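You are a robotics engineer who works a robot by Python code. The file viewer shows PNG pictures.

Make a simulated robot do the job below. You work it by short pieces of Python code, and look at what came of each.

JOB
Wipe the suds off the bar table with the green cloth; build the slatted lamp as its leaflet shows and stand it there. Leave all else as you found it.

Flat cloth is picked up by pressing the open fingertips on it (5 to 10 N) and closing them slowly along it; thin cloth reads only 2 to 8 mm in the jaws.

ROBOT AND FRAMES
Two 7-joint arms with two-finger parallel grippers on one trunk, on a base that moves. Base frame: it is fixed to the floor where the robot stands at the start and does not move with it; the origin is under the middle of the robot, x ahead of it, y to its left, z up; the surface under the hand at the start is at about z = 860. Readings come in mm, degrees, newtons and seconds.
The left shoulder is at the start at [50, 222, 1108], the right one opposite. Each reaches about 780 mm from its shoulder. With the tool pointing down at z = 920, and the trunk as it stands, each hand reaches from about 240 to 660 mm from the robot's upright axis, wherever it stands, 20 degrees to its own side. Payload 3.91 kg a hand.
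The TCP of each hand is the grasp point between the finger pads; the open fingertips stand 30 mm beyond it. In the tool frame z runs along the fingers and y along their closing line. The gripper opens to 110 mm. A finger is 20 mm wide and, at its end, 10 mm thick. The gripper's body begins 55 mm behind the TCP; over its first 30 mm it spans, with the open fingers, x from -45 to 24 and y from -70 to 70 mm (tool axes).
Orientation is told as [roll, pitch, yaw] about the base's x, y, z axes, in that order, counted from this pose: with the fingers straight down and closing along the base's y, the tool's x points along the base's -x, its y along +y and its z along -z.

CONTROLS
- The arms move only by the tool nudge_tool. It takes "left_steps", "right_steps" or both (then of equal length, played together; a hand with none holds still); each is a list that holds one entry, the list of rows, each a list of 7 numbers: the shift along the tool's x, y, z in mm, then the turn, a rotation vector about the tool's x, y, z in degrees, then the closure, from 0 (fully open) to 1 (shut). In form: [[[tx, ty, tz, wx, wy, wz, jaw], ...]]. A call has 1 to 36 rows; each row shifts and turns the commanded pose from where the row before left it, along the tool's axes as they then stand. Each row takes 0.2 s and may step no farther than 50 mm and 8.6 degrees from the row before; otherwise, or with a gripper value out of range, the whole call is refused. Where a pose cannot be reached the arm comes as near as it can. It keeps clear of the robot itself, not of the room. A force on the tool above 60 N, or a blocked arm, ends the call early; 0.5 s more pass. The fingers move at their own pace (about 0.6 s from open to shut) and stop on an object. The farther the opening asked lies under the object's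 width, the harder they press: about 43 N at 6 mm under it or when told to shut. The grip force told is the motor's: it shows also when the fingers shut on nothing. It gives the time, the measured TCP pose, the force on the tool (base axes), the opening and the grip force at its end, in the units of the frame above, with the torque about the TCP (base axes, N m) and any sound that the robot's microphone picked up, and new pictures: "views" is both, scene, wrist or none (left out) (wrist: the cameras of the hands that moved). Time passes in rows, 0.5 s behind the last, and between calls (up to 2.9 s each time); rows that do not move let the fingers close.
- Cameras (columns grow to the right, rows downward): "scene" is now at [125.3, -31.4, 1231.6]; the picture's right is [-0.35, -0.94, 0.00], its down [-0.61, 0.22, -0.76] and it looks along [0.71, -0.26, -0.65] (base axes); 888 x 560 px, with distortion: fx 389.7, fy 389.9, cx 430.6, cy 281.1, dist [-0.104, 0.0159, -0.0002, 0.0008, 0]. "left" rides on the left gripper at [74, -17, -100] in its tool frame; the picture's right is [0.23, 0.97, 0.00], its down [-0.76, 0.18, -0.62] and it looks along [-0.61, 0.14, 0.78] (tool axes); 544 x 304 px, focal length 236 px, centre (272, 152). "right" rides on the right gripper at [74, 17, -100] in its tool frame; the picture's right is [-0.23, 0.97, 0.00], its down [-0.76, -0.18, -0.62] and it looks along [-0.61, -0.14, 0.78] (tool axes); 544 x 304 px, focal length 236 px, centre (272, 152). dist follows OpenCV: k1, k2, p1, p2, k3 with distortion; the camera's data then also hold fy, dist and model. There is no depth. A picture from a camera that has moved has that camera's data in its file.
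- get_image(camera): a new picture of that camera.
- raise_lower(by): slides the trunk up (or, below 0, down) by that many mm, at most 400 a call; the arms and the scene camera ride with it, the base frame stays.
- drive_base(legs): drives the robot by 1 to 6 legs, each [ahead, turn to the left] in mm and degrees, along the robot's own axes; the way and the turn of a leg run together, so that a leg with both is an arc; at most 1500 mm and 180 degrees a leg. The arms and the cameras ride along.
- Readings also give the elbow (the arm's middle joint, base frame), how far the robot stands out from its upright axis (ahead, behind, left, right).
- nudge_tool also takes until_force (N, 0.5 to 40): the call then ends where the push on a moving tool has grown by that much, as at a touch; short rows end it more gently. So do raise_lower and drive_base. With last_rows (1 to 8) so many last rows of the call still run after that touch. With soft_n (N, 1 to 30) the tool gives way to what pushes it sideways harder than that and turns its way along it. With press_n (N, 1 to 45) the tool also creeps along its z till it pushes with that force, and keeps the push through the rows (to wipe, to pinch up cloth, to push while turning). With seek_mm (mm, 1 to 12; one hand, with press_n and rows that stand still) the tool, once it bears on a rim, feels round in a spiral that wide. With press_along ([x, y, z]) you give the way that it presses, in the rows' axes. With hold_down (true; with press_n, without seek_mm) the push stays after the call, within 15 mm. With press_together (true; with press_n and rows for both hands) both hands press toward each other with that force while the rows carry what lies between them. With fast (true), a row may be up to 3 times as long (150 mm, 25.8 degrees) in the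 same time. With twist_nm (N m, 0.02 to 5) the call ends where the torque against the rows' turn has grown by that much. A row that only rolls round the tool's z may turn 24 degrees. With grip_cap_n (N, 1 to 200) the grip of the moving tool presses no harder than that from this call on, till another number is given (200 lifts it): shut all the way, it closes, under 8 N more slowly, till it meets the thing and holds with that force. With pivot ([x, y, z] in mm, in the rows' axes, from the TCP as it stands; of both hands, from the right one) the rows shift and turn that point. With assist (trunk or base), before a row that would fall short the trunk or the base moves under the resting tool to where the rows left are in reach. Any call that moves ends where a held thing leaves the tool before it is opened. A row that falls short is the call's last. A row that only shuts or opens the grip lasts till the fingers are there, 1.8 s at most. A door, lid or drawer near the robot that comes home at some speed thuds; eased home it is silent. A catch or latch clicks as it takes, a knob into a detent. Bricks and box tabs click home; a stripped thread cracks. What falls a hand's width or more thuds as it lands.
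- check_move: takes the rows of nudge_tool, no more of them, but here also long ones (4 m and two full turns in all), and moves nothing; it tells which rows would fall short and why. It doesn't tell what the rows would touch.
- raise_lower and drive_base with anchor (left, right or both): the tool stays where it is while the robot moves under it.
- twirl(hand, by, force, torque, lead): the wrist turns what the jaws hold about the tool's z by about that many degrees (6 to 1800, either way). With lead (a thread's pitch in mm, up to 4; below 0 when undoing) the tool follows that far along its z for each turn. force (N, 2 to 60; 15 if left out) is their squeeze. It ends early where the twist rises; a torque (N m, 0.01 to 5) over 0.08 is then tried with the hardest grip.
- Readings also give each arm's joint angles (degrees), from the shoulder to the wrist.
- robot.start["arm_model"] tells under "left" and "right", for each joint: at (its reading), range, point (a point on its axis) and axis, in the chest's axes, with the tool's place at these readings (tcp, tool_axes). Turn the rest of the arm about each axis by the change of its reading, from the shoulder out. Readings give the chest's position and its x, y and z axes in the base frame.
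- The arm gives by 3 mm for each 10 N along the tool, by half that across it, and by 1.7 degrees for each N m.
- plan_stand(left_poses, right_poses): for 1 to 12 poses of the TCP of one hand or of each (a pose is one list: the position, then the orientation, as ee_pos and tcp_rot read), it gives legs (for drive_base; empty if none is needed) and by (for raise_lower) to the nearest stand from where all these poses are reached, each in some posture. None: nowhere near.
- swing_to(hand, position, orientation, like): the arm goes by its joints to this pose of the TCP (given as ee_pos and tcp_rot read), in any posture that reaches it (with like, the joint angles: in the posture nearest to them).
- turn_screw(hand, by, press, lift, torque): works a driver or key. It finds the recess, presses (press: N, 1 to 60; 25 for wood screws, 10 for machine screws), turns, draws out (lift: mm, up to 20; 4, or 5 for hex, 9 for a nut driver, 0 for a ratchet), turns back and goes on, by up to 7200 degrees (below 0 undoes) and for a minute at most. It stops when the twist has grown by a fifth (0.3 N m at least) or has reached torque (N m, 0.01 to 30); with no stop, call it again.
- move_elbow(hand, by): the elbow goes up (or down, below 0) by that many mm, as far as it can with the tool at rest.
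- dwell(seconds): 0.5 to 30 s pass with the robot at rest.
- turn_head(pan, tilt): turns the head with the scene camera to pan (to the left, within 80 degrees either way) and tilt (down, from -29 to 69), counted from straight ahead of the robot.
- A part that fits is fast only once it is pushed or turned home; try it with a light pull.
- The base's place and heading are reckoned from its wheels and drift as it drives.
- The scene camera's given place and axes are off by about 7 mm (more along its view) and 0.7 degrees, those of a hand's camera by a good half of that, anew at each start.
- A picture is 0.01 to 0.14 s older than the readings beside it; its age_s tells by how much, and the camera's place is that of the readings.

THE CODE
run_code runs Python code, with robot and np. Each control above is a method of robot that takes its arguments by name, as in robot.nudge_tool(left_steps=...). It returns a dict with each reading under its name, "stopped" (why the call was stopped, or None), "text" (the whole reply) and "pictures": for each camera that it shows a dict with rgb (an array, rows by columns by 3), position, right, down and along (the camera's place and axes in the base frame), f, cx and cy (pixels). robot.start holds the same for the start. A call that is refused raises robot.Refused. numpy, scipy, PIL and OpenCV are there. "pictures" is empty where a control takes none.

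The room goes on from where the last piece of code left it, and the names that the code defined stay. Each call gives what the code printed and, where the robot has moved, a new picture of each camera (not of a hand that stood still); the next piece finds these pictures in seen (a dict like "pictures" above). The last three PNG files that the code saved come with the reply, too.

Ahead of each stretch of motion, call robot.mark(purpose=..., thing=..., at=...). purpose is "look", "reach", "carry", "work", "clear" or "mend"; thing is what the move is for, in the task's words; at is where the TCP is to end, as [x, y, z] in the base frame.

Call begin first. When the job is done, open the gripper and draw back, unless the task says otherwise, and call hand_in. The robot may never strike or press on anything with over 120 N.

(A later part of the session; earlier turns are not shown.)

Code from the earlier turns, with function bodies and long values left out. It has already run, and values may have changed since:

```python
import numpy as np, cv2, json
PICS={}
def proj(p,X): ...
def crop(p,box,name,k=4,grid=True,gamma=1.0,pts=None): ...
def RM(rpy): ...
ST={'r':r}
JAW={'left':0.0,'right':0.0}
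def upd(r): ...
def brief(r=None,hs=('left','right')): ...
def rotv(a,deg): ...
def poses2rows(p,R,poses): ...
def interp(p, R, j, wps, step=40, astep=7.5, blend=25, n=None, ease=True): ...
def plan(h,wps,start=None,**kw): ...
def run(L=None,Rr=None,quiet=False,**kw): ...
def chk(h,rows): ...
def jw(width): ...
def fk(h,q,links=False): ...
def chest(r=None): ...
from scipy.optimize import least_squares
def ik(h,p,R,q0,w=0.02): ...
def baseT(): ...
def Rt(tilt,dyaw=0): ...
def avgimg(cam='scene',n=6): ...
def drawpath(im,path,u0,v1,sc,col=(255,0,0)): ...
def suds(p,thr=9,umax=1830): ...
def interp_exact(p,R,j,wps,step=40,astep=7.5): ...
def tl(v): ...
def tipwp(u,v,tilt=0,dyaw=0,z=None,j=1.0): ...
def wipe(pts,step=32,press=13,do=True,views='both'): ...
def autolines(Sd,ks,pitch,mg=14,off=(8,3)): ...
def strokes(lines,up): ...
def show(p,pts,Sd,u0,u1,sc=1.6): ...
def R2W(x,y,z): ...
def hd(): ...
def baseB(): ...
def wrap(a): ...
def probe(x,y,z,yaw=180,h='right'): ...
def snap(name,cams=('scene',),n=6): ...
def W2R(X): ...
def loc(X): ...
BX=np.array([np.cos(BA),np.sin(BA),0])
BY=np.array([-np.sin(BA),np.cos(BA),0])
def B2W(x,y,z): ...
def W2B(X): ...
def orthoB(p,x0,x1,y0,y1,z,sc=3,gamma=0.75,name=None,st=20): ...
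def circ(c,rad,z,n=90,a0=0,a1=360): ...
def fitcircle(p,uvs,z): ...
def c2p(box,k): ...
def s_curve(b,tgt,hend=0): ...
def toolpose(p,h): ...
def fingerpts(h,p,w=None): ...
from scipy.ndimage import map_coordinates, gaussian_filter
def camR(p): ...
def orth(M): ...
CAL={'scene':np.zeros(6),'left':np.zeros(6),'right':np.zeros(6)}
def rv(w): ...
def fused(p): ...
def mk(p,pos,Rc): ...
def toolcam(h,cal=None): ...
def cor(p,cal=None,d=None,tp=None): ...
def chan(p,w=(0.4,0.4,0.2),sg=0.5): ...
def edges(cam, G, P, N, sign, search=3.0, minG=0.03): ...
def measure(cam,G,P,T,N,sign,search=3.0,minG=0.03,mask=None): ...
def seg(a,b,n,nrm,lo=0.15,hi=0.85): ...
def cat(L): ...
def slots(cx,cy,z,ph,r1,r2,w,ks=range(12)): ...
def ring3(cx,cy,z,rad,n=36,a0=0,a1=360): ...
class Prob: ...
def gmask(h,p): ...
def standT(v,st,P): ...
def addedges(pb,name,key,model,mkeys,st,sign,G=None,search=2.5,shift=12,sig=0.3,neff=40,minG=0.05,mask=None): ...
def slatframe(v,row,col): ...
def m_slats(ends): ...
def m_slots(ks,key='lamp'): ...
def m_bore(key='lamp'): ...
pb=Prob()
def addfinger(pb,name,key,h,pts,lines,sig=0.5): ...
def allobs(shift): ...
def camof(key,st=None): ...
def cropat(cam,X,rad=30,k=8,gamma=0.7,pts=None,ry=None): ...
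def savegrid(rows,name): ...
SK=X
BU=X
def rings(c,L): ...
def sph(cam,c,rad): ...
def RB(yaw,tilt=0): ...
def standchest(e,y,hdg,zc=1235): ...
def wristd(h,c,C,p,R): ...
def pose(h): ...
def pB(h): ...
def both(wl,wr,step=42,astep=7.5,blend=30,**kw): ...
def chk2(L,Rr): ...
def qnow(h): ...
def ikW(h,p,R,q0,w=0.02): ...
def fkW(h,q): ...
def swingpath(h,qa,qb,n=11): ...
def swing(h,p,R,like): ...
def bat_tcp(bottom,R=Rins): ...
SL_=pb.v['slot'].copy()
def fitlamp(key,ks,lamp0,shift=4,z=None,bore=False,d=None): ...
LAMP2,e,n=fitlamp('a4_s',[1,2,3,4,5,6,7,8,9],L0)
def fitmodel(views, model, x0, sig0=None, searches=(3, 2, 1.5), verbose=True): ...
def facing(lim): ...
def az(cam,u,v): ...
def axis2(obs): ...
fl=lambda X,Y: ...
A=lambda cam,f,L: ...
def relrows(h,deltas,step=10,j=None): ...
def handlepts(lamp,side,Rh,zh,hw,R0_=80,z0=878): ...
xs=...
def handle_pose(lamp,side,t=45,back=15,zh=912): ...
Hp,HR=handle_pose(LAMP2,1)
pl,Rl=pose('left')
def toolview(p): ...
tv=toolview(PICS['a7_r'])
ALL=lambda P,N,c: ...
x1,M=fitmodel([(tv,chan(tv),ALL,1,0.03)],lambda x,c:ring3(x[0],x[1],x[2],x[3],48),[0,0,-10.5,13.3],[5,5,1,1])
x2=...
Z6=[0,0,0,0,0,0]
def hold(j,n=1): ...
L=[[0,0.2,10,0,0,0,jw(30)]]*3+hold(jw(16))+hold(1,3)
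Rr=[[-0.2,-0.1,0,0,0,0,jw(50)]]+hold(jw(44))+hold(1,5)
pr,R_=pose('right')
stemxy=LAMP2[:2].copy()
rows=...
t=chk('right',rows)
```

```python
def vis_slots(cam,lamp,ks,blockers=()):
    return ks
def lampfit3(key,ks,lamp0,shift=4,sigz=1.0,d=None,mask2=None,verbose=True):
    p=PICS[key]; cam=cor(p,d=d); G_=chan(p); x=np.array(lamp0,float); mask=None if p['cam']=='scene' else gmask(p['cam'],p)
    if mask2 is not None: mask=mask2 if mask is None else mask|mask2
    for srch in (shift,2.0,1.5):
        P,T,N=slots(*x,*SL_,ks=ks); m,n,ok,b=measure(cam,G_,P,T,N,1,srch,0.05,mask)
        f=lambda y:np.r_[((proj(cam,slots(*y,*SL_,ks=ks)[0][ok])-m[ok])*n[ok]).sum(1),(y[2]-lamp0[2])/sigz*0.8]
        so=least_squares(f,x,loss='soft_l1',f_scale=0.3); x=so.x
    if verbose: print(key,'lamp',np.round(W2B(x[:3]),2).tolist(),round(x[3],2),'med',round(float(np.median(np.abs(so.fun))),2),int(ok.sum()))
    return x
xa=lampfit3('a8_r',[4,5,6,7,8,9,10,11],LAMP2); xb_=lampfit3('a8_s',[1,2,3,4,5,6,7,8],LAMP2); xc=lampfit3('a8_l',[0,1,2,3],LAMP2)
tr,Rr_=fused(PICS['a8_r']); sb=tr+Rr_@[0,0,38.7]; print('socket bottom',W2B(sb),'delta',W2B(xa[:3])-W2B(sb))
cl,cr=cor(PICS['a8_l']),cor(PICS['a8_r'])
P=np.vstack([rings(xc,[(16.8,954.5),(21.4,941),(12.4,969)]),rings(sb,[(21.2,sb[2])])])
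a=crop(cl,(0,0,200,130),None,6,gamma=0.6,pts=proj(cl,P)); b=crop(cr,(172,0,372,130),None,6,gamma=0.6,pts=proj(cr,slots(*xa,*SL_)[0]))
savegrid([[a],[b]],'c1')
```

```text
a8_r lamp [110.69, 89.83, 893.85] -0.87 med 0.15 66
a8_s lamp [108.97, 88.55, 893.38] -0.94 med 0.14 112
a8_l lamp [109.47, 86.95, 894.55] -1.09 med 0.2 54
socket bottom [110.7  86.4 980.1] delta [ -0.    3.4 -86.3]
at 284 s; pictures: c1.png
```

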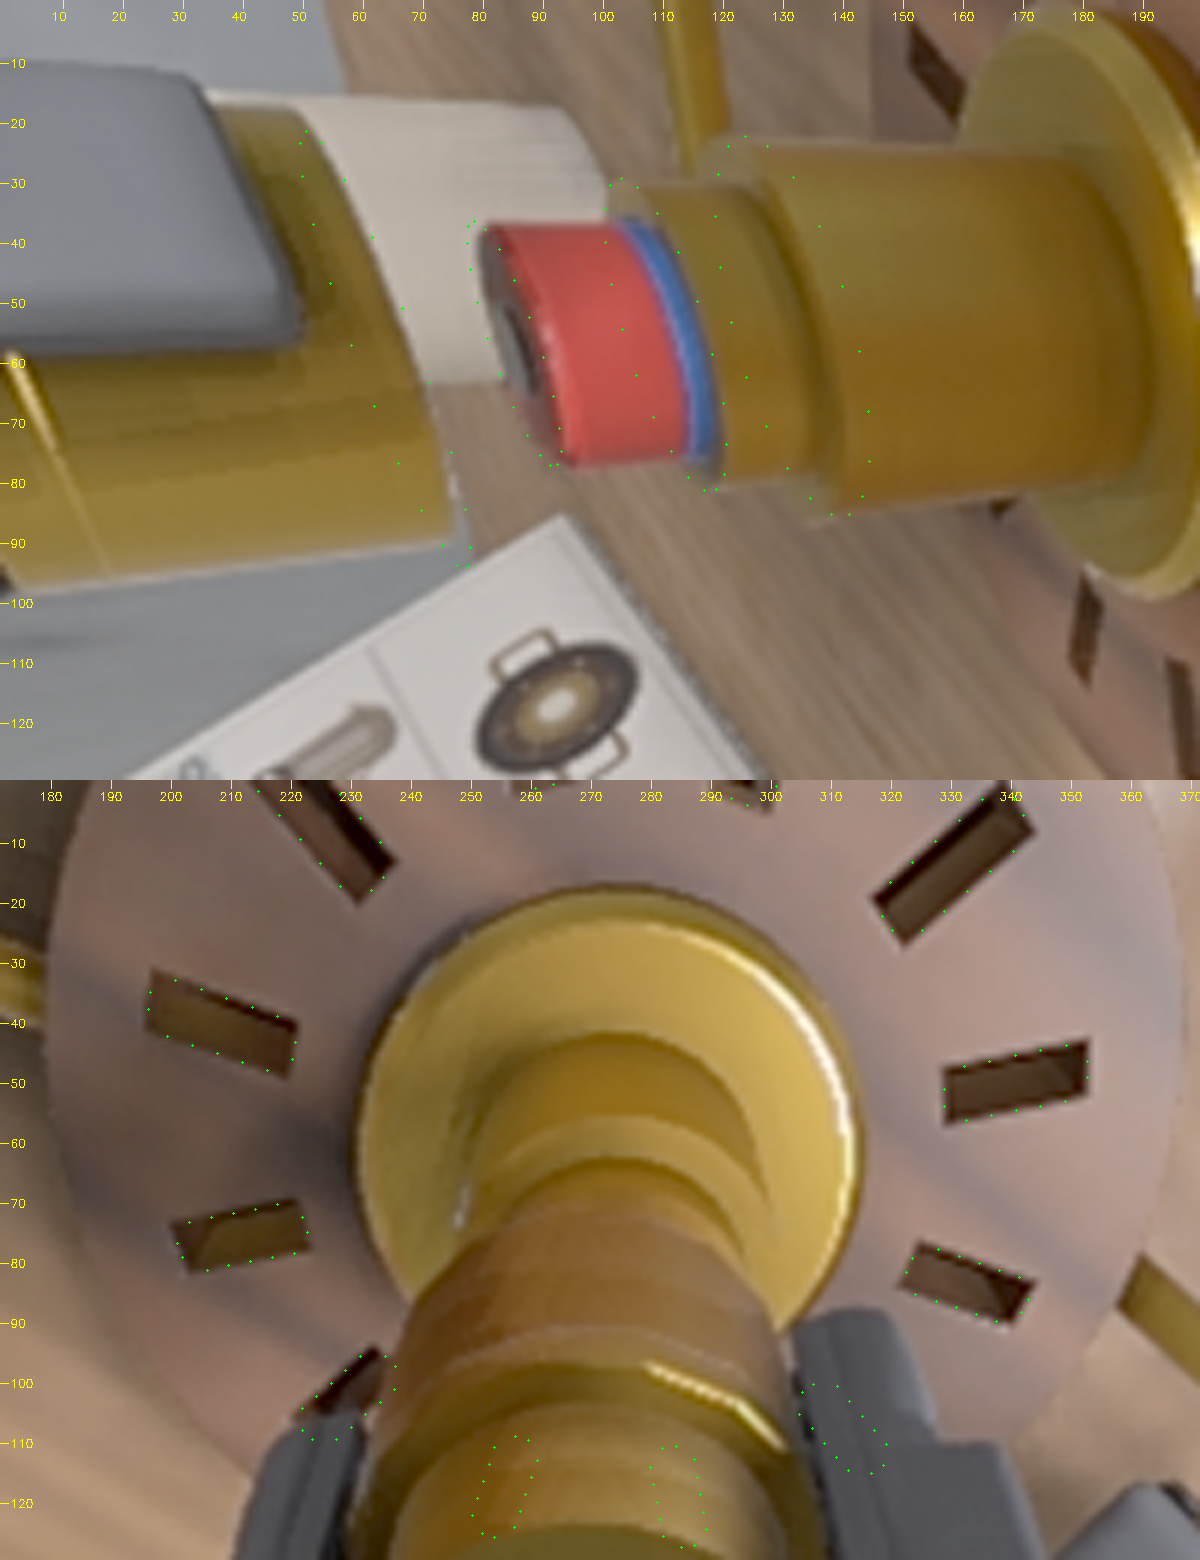

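```python
LAMP3=np.array([*B2W(109.6,88.6,0)[:2],893.6,-0.92])
tr,R_=pose('right'); t0=tr+0.1*BX+3.2*BY
Rv=RB(50)
robot.mark(purpose='carry',thing='socket',at=[t0[0],t0[1],985])
rows=poses2rows(tr,R_,interp_exact(tr,R_,1,[(t0+[0,0,-10],Rv,1)],step=5)+interp_exact(t0+[0,0,-10],Rv,1,[(t0+[0,0,-42],Rv,1)],step=3))
r=run(Rr=rows,until_force=5); o=snap('a9',('scene','left','right')); print(pB('right'))
a=crop(o['left'],(0,0,200,130),'c1',6,gamma=0.6)
```

```text
t 287.2 stopped stopped in row 11 (right hand): the force on the tool changed by as much as was asked; the commanded pose now lies on the row's line, as far along as the tool got base [241.8, 94.3, -19.6] chest z 1180.8
  right [564.8, -149.5, 993.3] [0.4, -0.1, 30.8] F [0.6, 0.9, -0.2] M [0.0, 0.04, -0.02] w 41.6 42.1 q [82.4, 39.2, -80.8, 114.5, -93.3, 96.2, -155.6] el [384.5, -373.0, 1152.2]
  >> right joints allow a turn about the tool's z of: [330.0, -10.0]
  >> stops so far: 2
  >> stopped in row 11 (right hand): the force on the tool changed by as much as was asked; the commanded pose now lies on the row's line, as far along as the tool got
([110.0, 89.6, 992.6], [0.43, -0.06, 49.96])
at 287 s; pictures: scene, right, c1.png
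```

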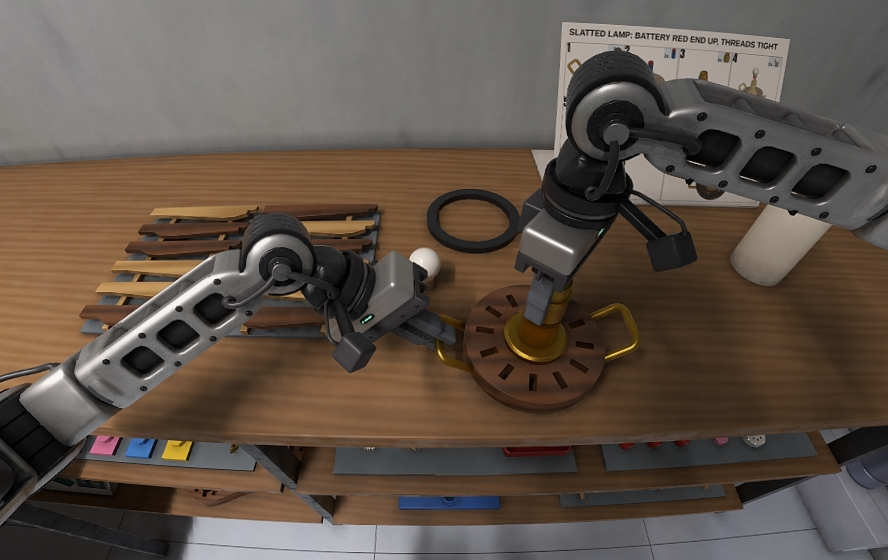

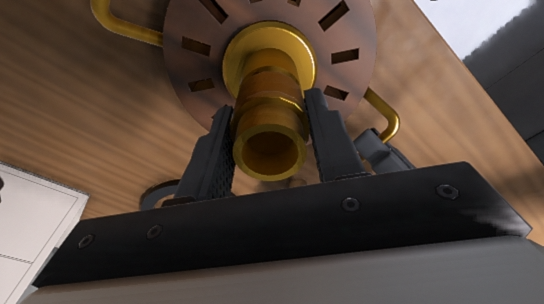

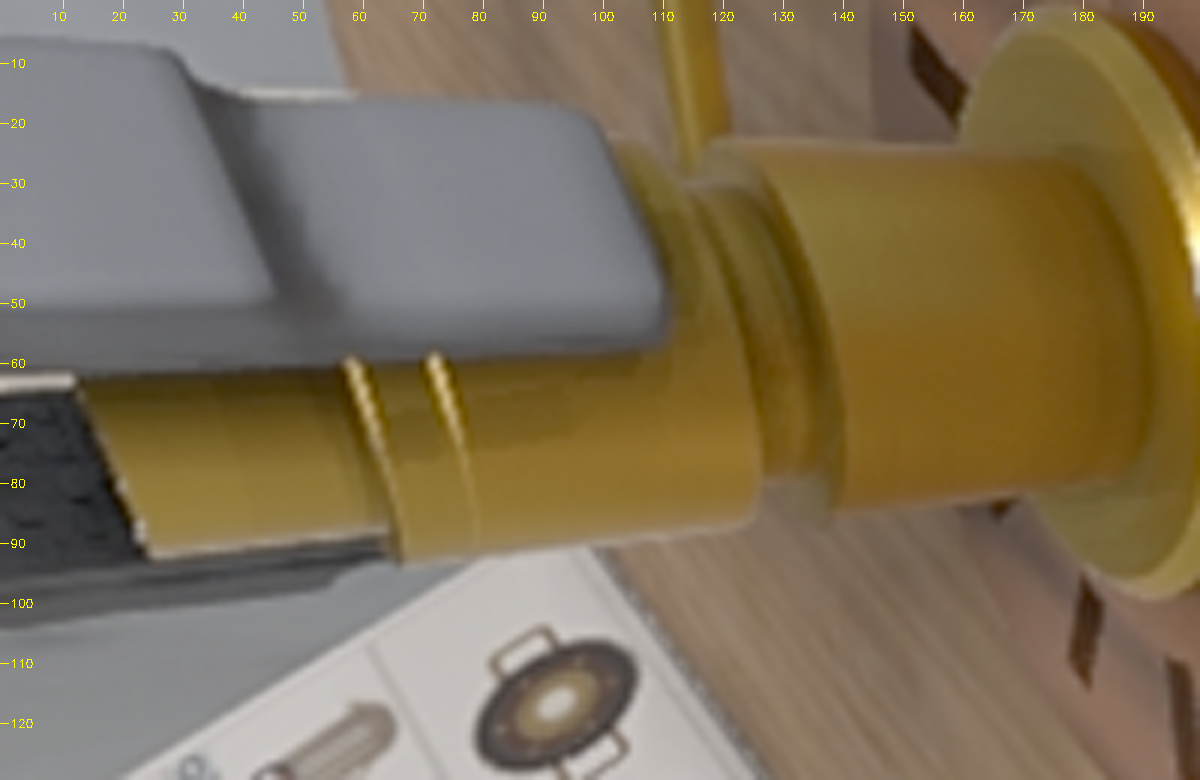

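```python
def axis_off(key,ks,zt=38.7,lamp=None):
    xa=lampfit3(key,ks,LAMP3 if lamp is None else lamp,verbose=False); tr,R_=fused(PICS[key]); sb=tr+R_@[0,0,zt]
    print(key,'lamp-axis',np.round(W2B(xa[:3])-W2B(sb),2).tolist(),'phase',round(xa[3],2)); return xa
axis_off('a9_r',[4,5,6,7,8,9,10,11])
cl=cor(PICS['a9_l']); f=c2p((0,0),6)
print('socket',az(cl,*f(625,135)),az(cl,*f(745,521)),az(cl,*f(420,562)),'stem',az(cl,*f(760,139)),az(cl,*f(1000,149)),az(cl,*f(840,513)),az(cl,*f(1040,492)))
tv=toolview(PICS['a9_r'])
x1,M=fitmodel([(tv,chan(tv),ALL,1,0.03)],lambda x,c:ring3(x[0],x[1],x[2],x[3],48),[0,0,-10.5,13.4],[5,5,1,.3]); print('socket in tool',np.round(x1,2).tolist())
```

```text
a9_r lamp-axis [0.08, -0.37, -58.96] phase -0.78
socket -90.73805034647107 -79.02173150786204 -78.9612286448251 stem -90.78004647526174 -90.77450078124873 -78.90867215324415 -78.79016152766171
  n [48] med 0.07
socket in tool [-0.44, -0.28, -10.66, 13.48]
at 287 s; pictures: none, as the robot has not moved
```

```python
robot.mark(purpose='work',thing='screw the socket on',at=[t0[0],t0[1],985])
rows=hold(1,1)+[[0,0,0,0,0,20.,1.]]*15
print(chk('right',rows))
r=run(Rr=rows,press_n=7,twist_nm=0.25); print(pB('right')); print(r['left_contact_force'],r['left_moment'])
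o=snap('a10',('left','right')); a=crop(o['left'],(0,0,200,130),'c1',6,gamma=0.6)
```

```text
every row is in reach
t 290.8 stopped None base [241.8, 94.3, -19.6] chest z 1180.8
  right [565.1, -148.1, 988.6] [0.3, 0.0, 91.3] F [-4.5, 0.9, 4.1] M [0.12, 0.21, 0.07] w 41.6 42.8 q [71.8, 36.8, -69.1, 114.4, -99.1, 104.9, 143.2] el [391.8, -360.1, 1109.2]
  >> right joints allow a turn about the tool's z of: [30.0, -310.0]
  >> stops so far: 2
([109.1, 90.8, 989.1], [0.31, -0.04, 110.42])
[2.0, -0.5, -0.5] [0.01, 0.04, 0.05]
at 291 s; pictures: scene, right, c1.png
```

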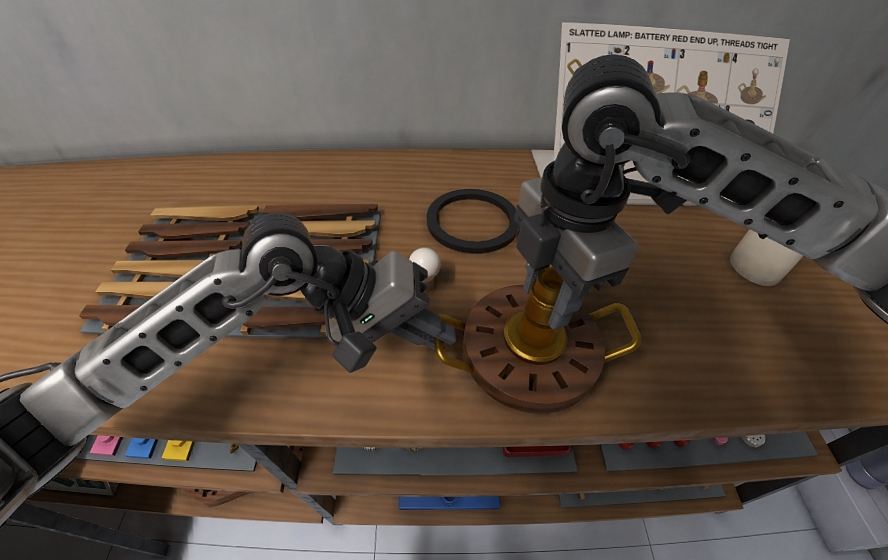

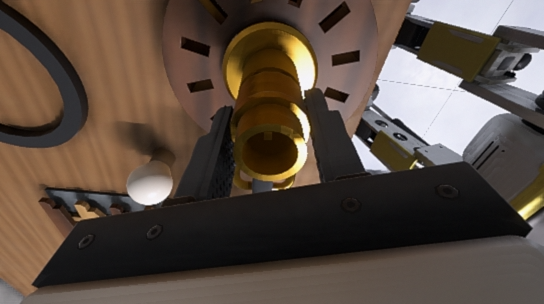

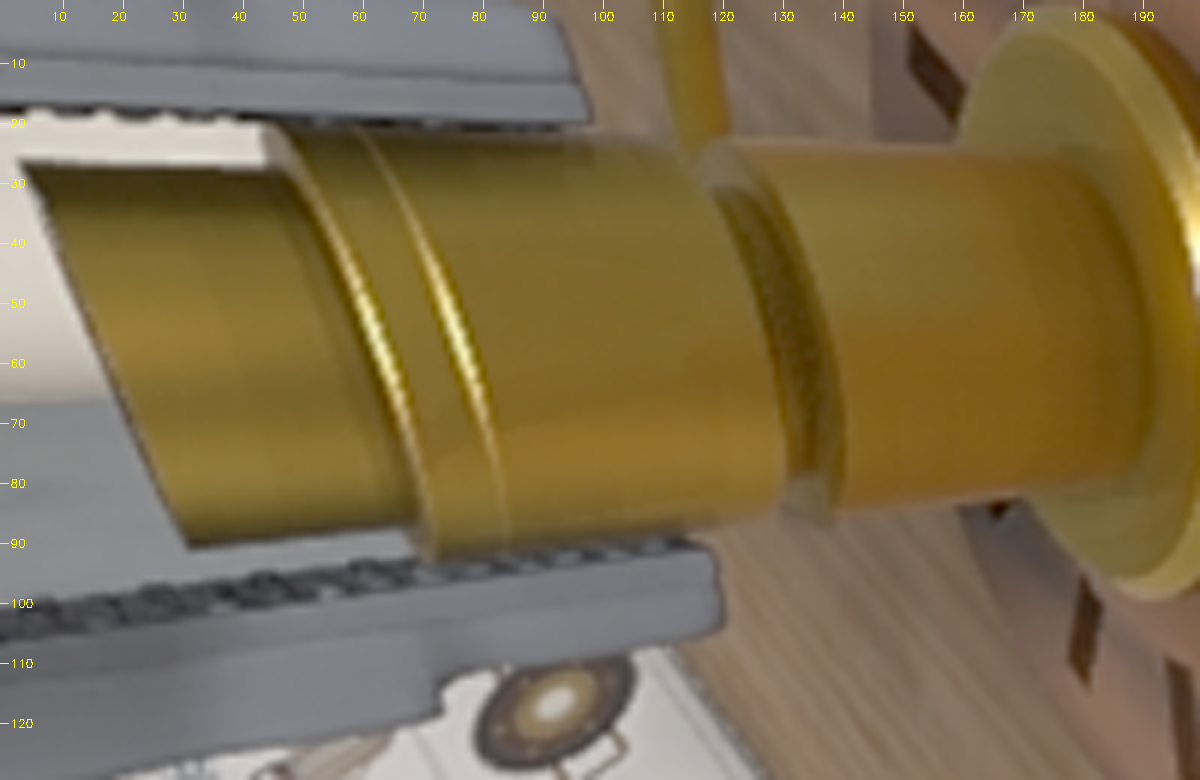

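```python
tr,R_=pose('right'); d=R_.T@np.array([-0.7,0.1,1.2])
r=run(Rr=[[float(d[0]),float(d[1]),float(d[2]),0,0,0,1.]],quiet=True)
r=upd(robot.twirl(hand='right',by=1000,force=25,torque=0.6,lead=3.5)); brief(r); print(pB('right'))
JAW['right']=jw(r['right_grip_width'])
o=snap('a11',('left','right')); a=crop(o['left'],(0,0,200,130),'c1',6,gamma=0.6)
```

```text
t 357.0 stopped the twist at the wrist rose to the torque asked for base [241.8, 94.3, -19.6] chest z 1182.0
  left [599.0, -26.3, 922.4] [-44.9, -0.3, -16.3] F [1.2, -1.3, 0.5] M [-0.07, -0.1, -0.03] w 9.4 42.7 q [36.7, 32.7, -51.4, 113.7, -108.8, 67.4, -118.7] el [565.7, 373.1, 984.6]
  right [563.5, -149.1, 982.1] [0.1, 0.3, -120.3] F [-0.4, 0.1, 0.2] M [0.02, -0.03, -0.02] w 63.7 0.1 q [73.6, 38.2, -73.0, 115.2, -99.0, 101.1, -5.0] el [385.1, -367.0, 1118.9]
  >> stops so far: 2
  >> fingers rolled: 783.0
  >> strokes: 7
  >> stopped: the twist at the wrist rose to the torque asked for
([107.7, 89.3, 982.0], [0.09, 0.26, -101.15])
at 357 s; pictures: scene, right, c1.png
```

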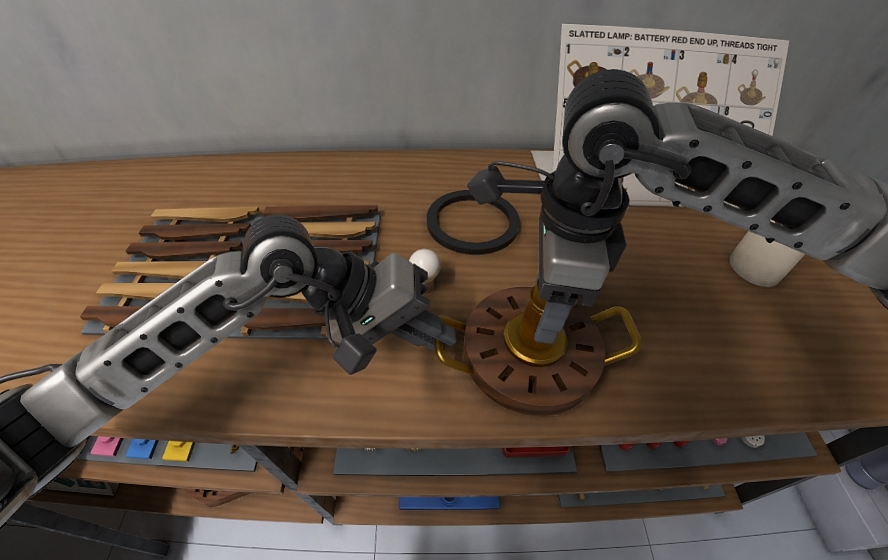

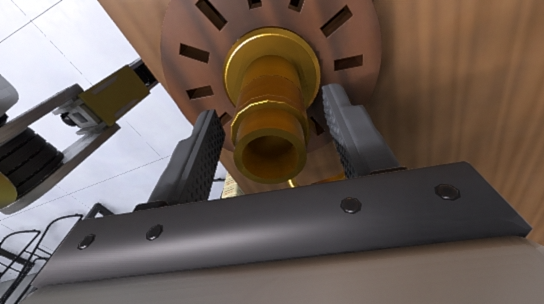

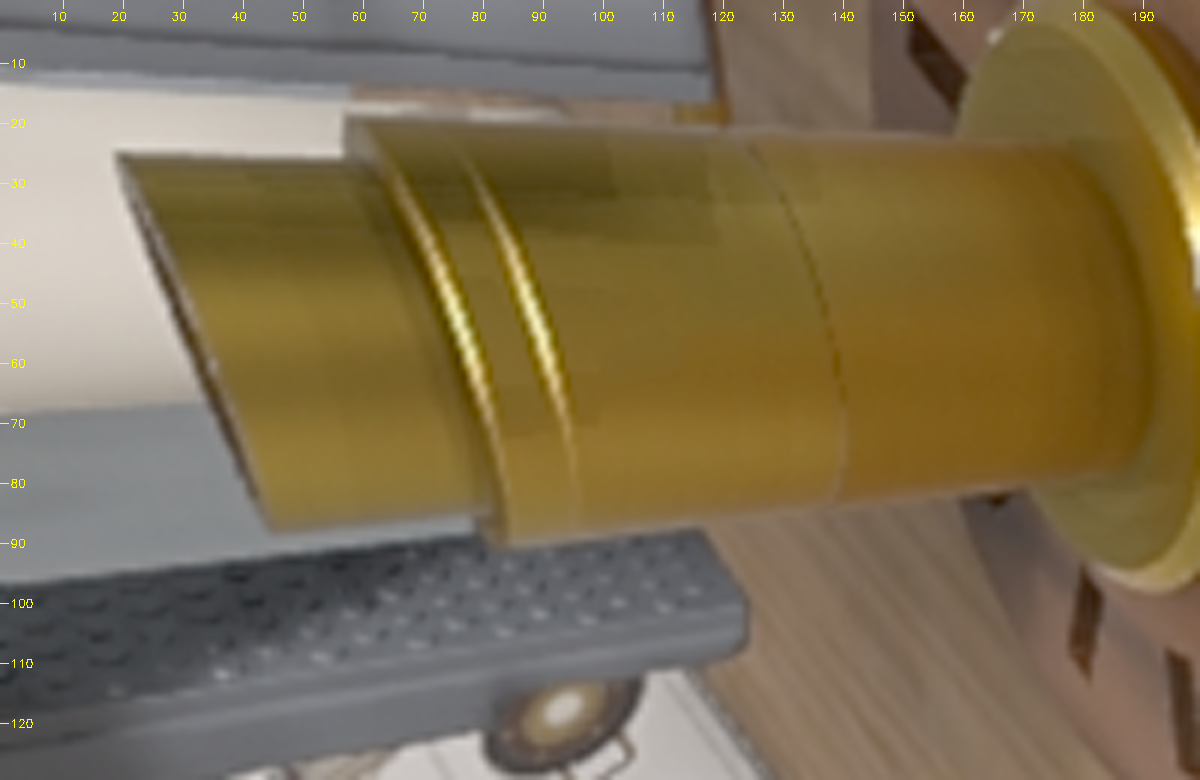

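```python
tr,R_=pose('right')
robot.mark(purpose='reach',thing='bulb',at=[BU[0],BU[1],924])
rows=plan('right',[(tr+[0,0,58],R_,jw(66),25),(np.array([BU[0],BU[1],1020])+10*BX,RB(-175),jw(68)),(np.array([BU[0],BU[1],965]),RB(-175),jw(68),25)],step=36,blend=15)
t=chk('right',rows); print(len(rows),t)
if 'every row' in t:
    r=run(Rr=rows); o=snap('a12',('scene','right')); print(pB('right'))
    cr=cor(o['right']); savegrid([[cropat(cr,BU,70,7,pts=np.vstack([sph(cr,BU,22.3),rings(BU,[(13,860)])]))]],'c1')
```

```text
16 every row is in reach
t 360.7 stopped None base [241.8, 94.3, -19.6] chest z 1185.3
  right [717.6, -59.1, 965.8] [0.3, -0.1, 166.0] F [0.4, -0.5, -0.7] M [0.03, 0.0, 0.0] w 67.2 0.1 q [82.6, 5.7, -84.0, 67.8, -99.0, 92.3, 56.2] el [489.7, -238.1, 1147.7]
  >> right joints allow a turn about the tool's z of: [130.0, -220.0]
  >> stops so far: 2
([224.1, 224.5, 965.4], [0.3, -0.0, -174.93])
at 361 s; pictures: scene, right, c1.png
```

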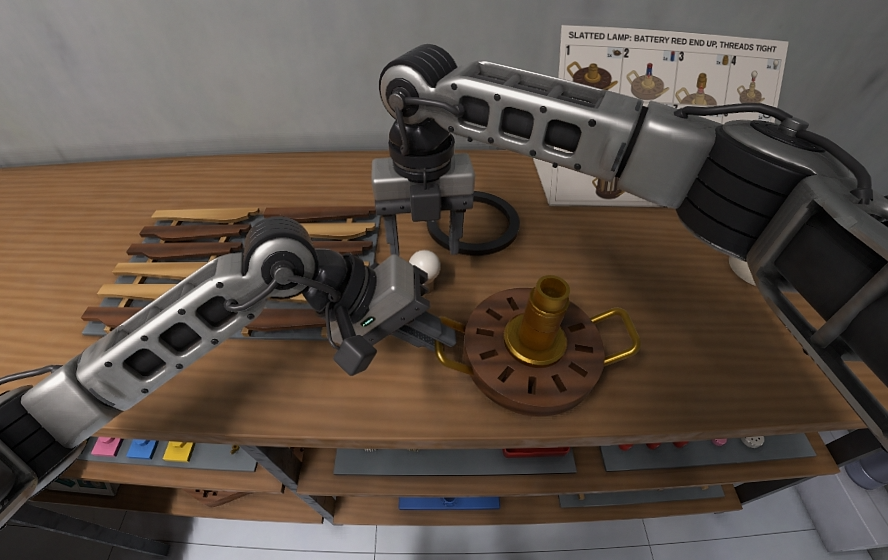

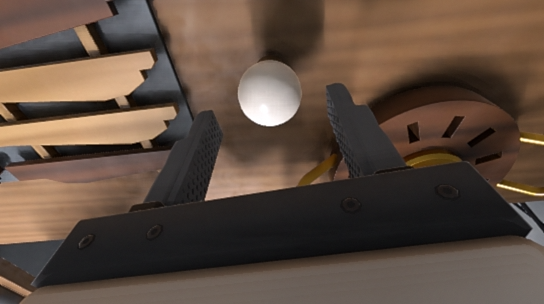

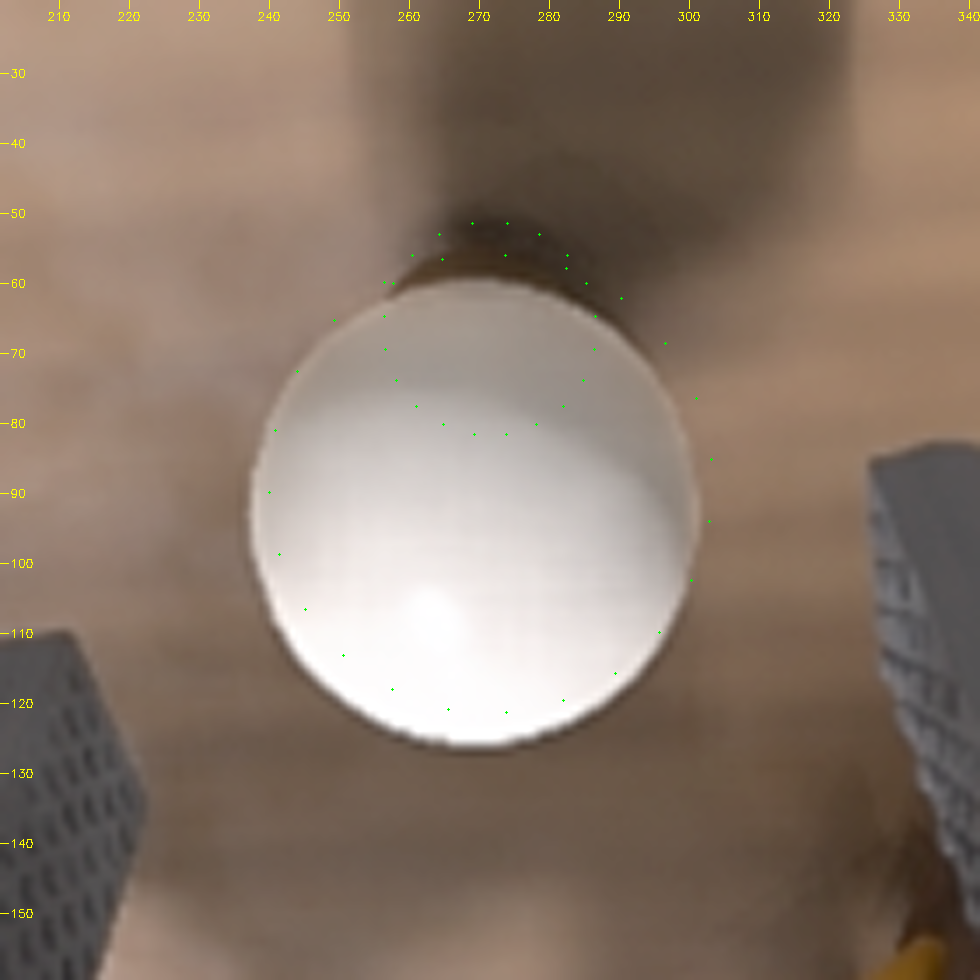

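```python
def visks(key,lamp,extra=None):
    # slots in the picture that the stem, held part and fingers leave free
    p=PICS[key]; cam=cor(p); H,W=p['rgb'].shape[:2]; m=np.zeros((H,W),np.uint8)
    for lo,hi in (((41,lamp[2]),(41,lamp[2]+9)),((23,lamp[2]),(23,extra or 970))):
        P=np.vstack([ring3(lamp[0],lamp[1],z,r_,24)[0] for r_,z in (lo,hi)]); cv2.fillConvexPoly(m,cv2.convexHull(proj(cam,P).astype(np.int32)),1)
    return m>0
pb.add('lampN',LAMP3,[5,5,3,3]); pb.add('lampM',LAMP3,[5,5,3,3])
pb.obs=[o for o in pb.obs if o[0]!='ztie']+[('ztie',['lamp','lampN','lampM'],lambda v:np.array([v['lamp'][2]-v['lampN'][2],v['lamp'][2]-v['lampM'][2]]),0.02,9)]
for key,lk,top,ks in [('a1_r','lamp',955,range(12)),('a2_r','lamp',955,range(12)),('a3_r','lamp',955,range(12)),('a1_s','lamp',955,[1,2,3,4,5,6,7,8]),('a8_r','lampN',1030,range(12)),('a9_r','lampN',1005,range(12)),('a10_r','lampN',1005,range(12)),('a8_s','lampN',970,[1,2,3,4,5,6,7,8]),('a7_s','lampN',970,[1,2,3,4,5,6,7,8]),('a7_l','lampN',970,[0,1,2,3]),('a11_r','lampM',995,range(12)),('a12_s','lampM',995,[1,2,3,4,5,6,7,8]),('a12_r','lampM',995,[0,1,2,11,10,9])]:
    addedges(pb,'sl'+key,key,m_slots(list(ks),lk),[lk,'slot'],None,1,shift=4,mask=visks(key,pb.v[lk],top))
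addedges(pb,'raa12r','a12_r',m_slats(('','')),['rack','rackd'],None,-1,shift=0,search=4) if False else None
pb.solve(); pb.show('scene','left','right','lamp','lampN','lampM','slot','stem','rack','rackd','pad')
for k in ('lamp','lampN','lampM','rack'): print(k,W2B(pb.v[k][:3]))
for k in pb.v:
    if k.startswith('d_'): print(k,np.round(pb.v[k],2).tolist())
```

```text
fR             n=12 med=0.21 rms=0.29
  fL             n=11 med=0.16 rms=0.33
  fS4            n=6 med=0.13 rms=0.15
  sl4r           n=124 med=0.29 rms=0.42
  sl3r           n=92 med=0.21 rms=0.26
  sl4s           n=140 med=0.08 rms=0.13
  sl3s           n=112 med=0.09 rms=0.16
  sl1s           n=140 med=0.10 rms=0.17
  raw4_s         n=105 med=0.11 rms=0.16
  raw3_s         n=104 med=0.08 rms=0.14
  raw1_s         n=105 med=0.09 rms=0.28
  raw4_l         n=99 med=0.08 rms=0.15
  bow4_r         n=24 med=0.09 rms=0.15
  bow3_r         n=24 med=0.04 rms=0.07
  bow4_s         n=24 med=0.04 rms=0.07
  bow3_s         n=24 med=0.17 rms=0.18
  bow1_s         n=24 med=0.08 rms=0.13
  ztie           n=2 med=0.00 rms=0.00
  sla1_r         n=114 med=0.10 rms=0.27
  sla2_r         n=78 med=0.10 rms=0.35
  sla3_r         n=75 med=0.13 rms=0.25
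  sla1_s         n=112 med=0.09 rms=0.13
  sla8_r         n=71 med=0.16 rms=0.23
  sla9_r         n=71 med=0.17 rms=0.25
  sla10_r        n=66 med=0.12 rms=0.19
  sla8_s         n=112 med=0.10 rms=0.14
  sla7_s         n=109 med=0.08 rms=0.27
  sla7_l         n=36 med=0.18 rms=0.24
  sla11_r        n=81 med=0.11 rms=0.43
  sla12_s        n=109 med=0.08 rms=0.13
  sla12_r        n=53 med=0.21 rms=0.31
scene [-0.95, -1.04, -0.27, -0.33, 0.08, 0.4] +- [0.81, 0.78, 0.93, 0.07, 0.08, 0.07]
left [0.71, 1.18, -0.93, 0.25, -0.1, -0.1] +- [0.31, 0.5, 0.68, 0.12, 0.11, 0.08]
right [0.84, 1.93, 3.73, -0.52, 0.11, -0.23] +- [0.21, 0.4, 0.59, 0.07, 0.07, 0.07]
lamp [575.76, -244.2, 895.18, -0.9] +- [0.38, 0.37, 0.63, 0.08]
lampN [564.46, -149.84, 895.18, -0.85] +- [0.38, 0.37, 0.63, 0.08]
lampM [562.35, -149.27, 895.18, -1.56] +- [0.51, 0.47, 0.63, 0.1]
slot [50.16, 71.33, 8.18] +- [0.1, 0.14, 0.03]
stem [59.96, 12.97] +- [0.16, 0.06]
rack [761.06, 224.29, 881.53, -19.8] +- [1.08, 0.74, 1.41, 0.09]
rackd [45.08, 213.8, 199.78] +- [0.14, 0.64, 0.73]
pad [9.51, 30.14, 55.62] +- [0.09, 0.56, 0.21]
lamp [151.    3.9 895.2]
lampN [109.4  89.4 895.2]
lampM [107.2  89.2 895.2]
rack [172.7 507.3 881.5]
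d_w4_s [-0.09, -0.07, 0.21, 0.0, -0.0, -0.01]
d_w4_r [-0.18, 0.27, 0.24, 0.0, 0.01, -0.0]
d_w3_r [0.18, 0.28, 0.28, -0.01, 0.01, 0.02]
d_w3_s [-0.18, -0.31, -0.11, -0.01, -0.01, -0.04]
d_w1_s [0.02, 0.0, -0.05, 0.01, 0.05, 0.0]
d_w4_l [-0.09, -0.16, -0.42, -0.01, 0.03, -0.02]
d_a1_r [0.9, 0.15, 0.6, -0.0, -0.03, 0.03]
d_a2_r [-0.68, 0.02, 0.69, 0.01, 0.0, 0.01]
d_a3_r [0.17, -0.03, -0.03, 0.0, -0.02, -0.01]
d_a1_s [0.11, -0.17, 0.07, -0.01, -0.01, -0.01]
d_a8_r [-0.81, 0.09, -0.01, 0.01, 0.01, 0.01]
d_a9_r [0.11, 0.18, -1.04, 0.03, -0.01, -0.04]
d_a10_r [-0.25, -0.65, -0.16, 0.0, 0.0, -0.02]
d_a8_s [0.27, -0.02, 0.0, -0.01, -0.01, 0.03]
d_a7_s [0.25, 0.0, 0.04, -0.01, -0.01, 0.02]
d_a7_l [0.43, 0.38, 0.16, -0.01, -0.0, 0.03]
d_a11_r [0.28, 0.71, -0.16, 0.01, 0.04, 0.02]
d_a12_s [-0.19, 0.43, -0.13, 0.03, 0.01, 0.0]
d_a12_r [-0.05, -1.16, -0.31, 0.03, -0.04, 0.02]
at 361 s; pictures: none, as the robot has not moved
```

```python
for c in CAL: CAL[c]=pb.v[c].copy()
SL_=pb.v['slot'].copy(); LAMP3=pb.v['lampM'].copy()
def sph3(x,cam,n=48):
    c=np.array(x[:3]);rad=x[3]; d=c-cam['position'];D=np.linalg.norm(d);d/=D;a=np.cross(d,[0,0,1.]);a/=np.linalg.norm(a);b=np.cross(d,a)
    t=np.linspace(0,2*np.pi,n,endpoint=False)[:,None];N=np.cos(t)*a+np.sin(t)*b
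    return c-d*rad*rad/D+rad*np.sqrt(1-(rad/D)**2)*N,-np.sin(t)*a+np.cos(t)*b,N
UP=lambda P,N,c:N[:,2]>-0.15
def lin(p): return gaussian_filter(p['rgb'].astype(np.float32).mean(2)/100,0.5)
cams=[camof('a12_r'),camof('a1_s'),camof('w4_s'),camof('w4_l'),camof('w3_r','st3')]
xb,M=fitmodel([(c,lin(c),UP if i else ALL,-1,0.05) for i,c in enumerate(cams)],sph3,[*BU,22.3],[5,5,5,2],searches=(5,2,1.5)); print(W2B(xb[:3]),xb[3])
tr,R_=pose('right'); tv=toolview(PICS['a12_r'])
xt,M=fitmodel([(tv,lin(tv),ALL,-1,0.05)],sph3,[0,0,tr[2]-xb[2],xb[3]],[5,5,1,.1],searches=(6,2,1.5)); print('in tool',np.round(xt,2).tolist(),'pred',R_.T@(xb[:3]-tr))
savegrid([[cropat(c,xb[:3],40,5,pts=sph3(xb,c,24)[0]) for c in cams[:4]]],'c1')
```

```text
n [48, 26, 27, 27, 33] med 0.28
[223.6 224.1 907.7] 22.318792594230807
  n [48] med 0.08
in tool [-0.67, -1.04, 56.84, 22.37] pred [-0.5  0.1 57.7]
at 361 s; pictures: c1.png
```

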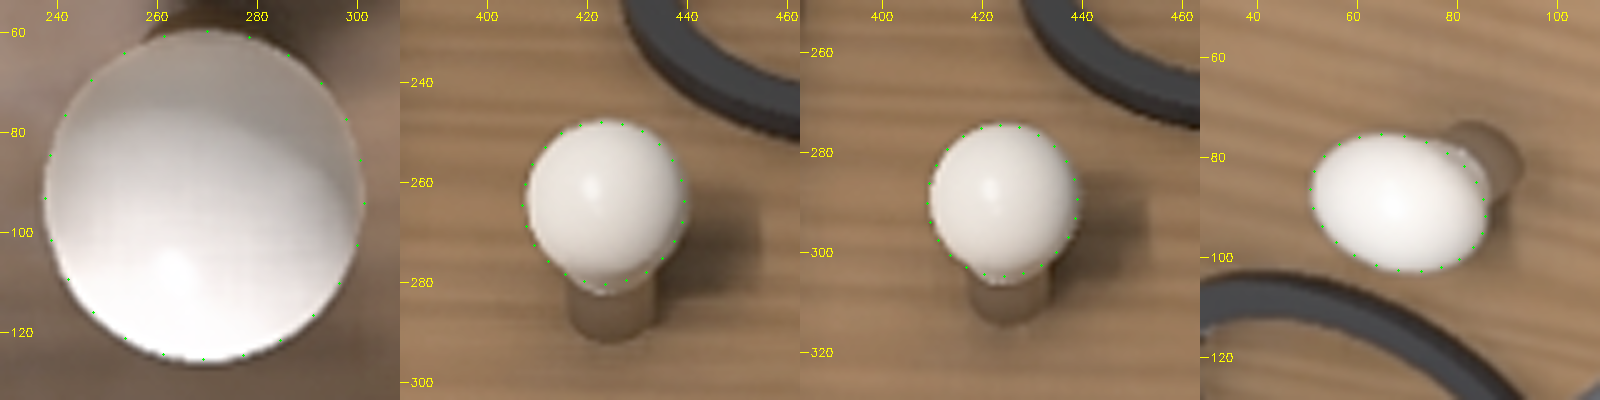

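```python
robot.mark(purpose='reach',thing='bulb',at=[xb[0],xb[1],926])
tr,R_=pose('right'); t1=tr+R_@[-0.6,-0.8,39.3]
rows=poses2rows(tr,R_,interp(tr,R_,JAW['right'],[(t1,RB(-175),jw(56))],step=14))
r=run(Rr=rows,quiet=True); o=snap('a13',('right',)); tv=toolview(o['right'])
xt,M=fitmodel([(tv,lin(tv),lambda P,N,c:np.abs(N[:,1])<0.8,-1,0.05)],sph3,[0,0,18,22.35],[5,5,1.5,.05],searches=(5,2,1.5)); print('in tool',np.round(xt,2).tolist())
rows=[[float(np.clip(xt[0],-1.5,1.5)),float(np.clip(xt[1],-1.5,1.5)),0,0,0,0,jw(50)]]+hold(1,5)
r=run(Rr=rows,grip_cap_n=18); o=snap('a14',('right',)); tv=toolview(o['right'])
xt,M=fitmodel([(tv,lin(tv),lambda P,N,c:np.abs(N[:,1])<0.7,-1,0.05)],sph3,[0,0,18,22.35],[5,5,1.5,.05],searches=(5,2,1.5)); print('in tool',np.round(xt,2).tolist(),pB('right'))
```

```text
n [28] med 0.08
in tool [0.0, -0.13, 17.54, 22.35]
t 363.9 stopped None base [241.8, 94.3, -19.6] chest z 1185.3
  right [717.5, -60.2, 927.1] [-0.2, -0.2, 165.7] F [0.0, 0.5, 0.3] M [0.03, 0.01, 0.03] w 42.8 16.6 q [78.9, 5.5, -86.0, 66.6, -101.2, 88.3, 55.8] el [490.5, -235.1, 1125.7]
  >> right joints allow a turn about the tool's z of: [120.0, -220.0]
  >> stops so far: 2
  n [24] med 0.08
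in tool [0.07, -0.03, 18.14, 22.35] ([224.2, 224.3, 927.0], [-0.13, -0.12, -175.23])
at 364 s; pictures: scene, right
```

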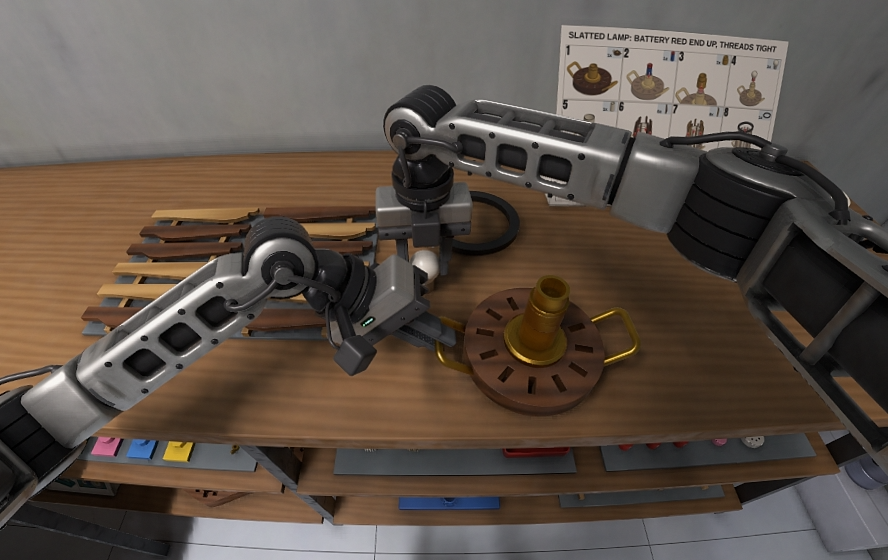

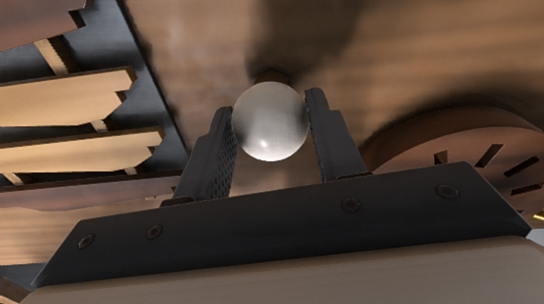

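```python
import inspect
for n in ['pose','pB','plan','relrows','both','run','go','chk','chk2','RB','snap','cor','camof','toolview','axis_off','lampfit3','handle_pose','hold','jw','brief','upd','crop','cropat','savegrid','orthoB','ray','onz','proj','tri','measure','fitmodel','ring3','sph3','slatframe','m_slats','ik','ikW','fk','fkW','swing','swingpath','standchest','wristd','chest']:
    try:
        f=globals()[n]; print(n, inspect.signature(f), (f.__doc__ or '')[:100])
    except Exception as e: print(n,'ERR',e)
print(pB('left'),pB('right'))
print(ST['r']['text'][:3000])
```

```text
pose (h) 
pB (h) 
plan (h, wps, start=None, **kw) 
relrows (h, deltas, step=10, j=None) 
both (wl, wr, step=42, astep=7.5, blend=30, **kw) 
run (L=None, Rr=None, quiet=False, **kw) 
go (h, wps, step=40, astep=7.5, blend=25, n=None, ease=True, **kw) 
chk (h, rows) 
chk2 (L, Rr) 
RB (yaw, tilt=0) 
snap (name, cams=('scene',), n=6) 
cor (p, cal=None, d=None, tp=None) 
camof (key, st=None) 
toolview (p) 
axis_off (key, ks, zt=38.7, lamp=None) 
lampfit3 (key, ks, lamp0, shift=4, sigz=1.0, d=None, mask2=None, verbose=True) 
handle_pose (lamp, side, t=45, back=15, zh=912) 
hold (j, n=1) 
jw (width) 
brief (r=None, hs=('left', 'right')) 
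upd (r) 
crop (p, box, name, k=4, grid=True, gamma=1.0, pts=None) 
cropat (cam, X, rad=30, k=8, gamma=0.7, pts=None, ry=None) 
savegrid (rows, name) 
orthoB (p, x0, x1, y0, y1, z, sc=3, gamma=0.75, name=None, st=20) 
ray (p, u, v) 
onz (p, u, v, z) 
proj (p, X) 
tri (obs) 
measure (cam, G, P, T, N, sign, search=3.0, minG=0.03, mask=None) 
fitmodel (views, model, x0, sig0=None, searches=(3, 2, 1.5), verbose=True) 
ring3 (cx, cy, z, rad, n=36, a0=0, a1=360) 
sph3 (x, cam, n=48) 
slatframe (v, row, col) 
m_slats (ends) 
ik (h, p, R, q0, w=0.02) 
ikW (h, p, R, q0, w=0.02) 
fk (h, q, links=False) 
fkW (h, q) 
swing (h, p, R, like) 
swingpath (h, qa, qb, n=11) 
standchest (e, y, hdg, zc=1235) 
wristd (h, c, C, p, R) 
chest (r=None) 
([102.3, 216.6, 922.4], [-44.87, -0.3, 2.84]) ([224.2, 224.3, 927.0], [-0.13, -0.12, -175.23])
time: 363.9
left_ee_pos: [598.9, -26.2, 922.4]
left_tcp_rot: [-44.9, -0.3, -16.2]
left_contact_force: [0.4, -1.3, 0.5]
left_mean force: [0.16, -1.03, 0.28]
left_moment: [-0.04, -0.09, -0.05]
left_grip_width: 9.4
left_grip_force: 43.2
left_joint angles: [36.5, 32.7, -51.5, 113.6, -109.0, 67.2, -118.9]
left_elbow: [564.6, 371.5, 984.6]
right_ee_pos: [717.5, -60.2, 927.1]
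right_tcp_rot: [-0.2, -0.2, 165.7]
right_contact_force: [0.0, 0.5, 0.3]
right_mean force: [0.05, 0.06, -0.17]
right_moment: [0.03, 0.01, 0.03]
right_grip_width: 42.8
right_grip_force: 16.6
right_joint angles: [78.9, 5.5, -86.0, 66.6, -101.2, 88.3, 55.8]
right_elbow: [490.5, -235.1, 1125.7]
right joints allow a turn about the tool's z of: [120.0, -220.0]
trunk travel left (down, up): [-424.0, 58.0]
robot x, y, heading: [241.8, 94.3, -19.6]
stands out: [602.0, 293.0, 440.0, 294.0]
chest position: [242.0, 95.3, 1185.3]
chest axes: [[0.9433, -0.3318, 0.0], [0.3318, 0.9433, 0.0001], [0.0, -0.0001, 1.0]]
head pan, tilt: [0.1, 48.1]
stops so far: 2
at 364 s; pictures: none, as the robot has not moved
```

```python
snap('c0',('scene','left','right'),n=4)
from PIL import Image
for k in 'slr':
    Image.fromarray(np.clip(PICS['c0_'+k]['rgb'],0,255).astype(np.uint8)).resize((PICS['c0_'+k]['rgb'].shape[1]*2,PICS['c0_'+k]['rgb'].shape[0]*2),Image.LANCZOS).save(f'c0_{k}.png')
print(PICS['c0_s'].keys())
```

```text
dict_keys(['position', 'right', 'down', 'along', 'f', 'cx', 'cy', 'fy', 'dist', 'model', 'age_s', 'rgb', 'sd', 'r', 'cam'])
at 364 s; pictures: c0_s.png, c0_l.png, c0_r.png
```

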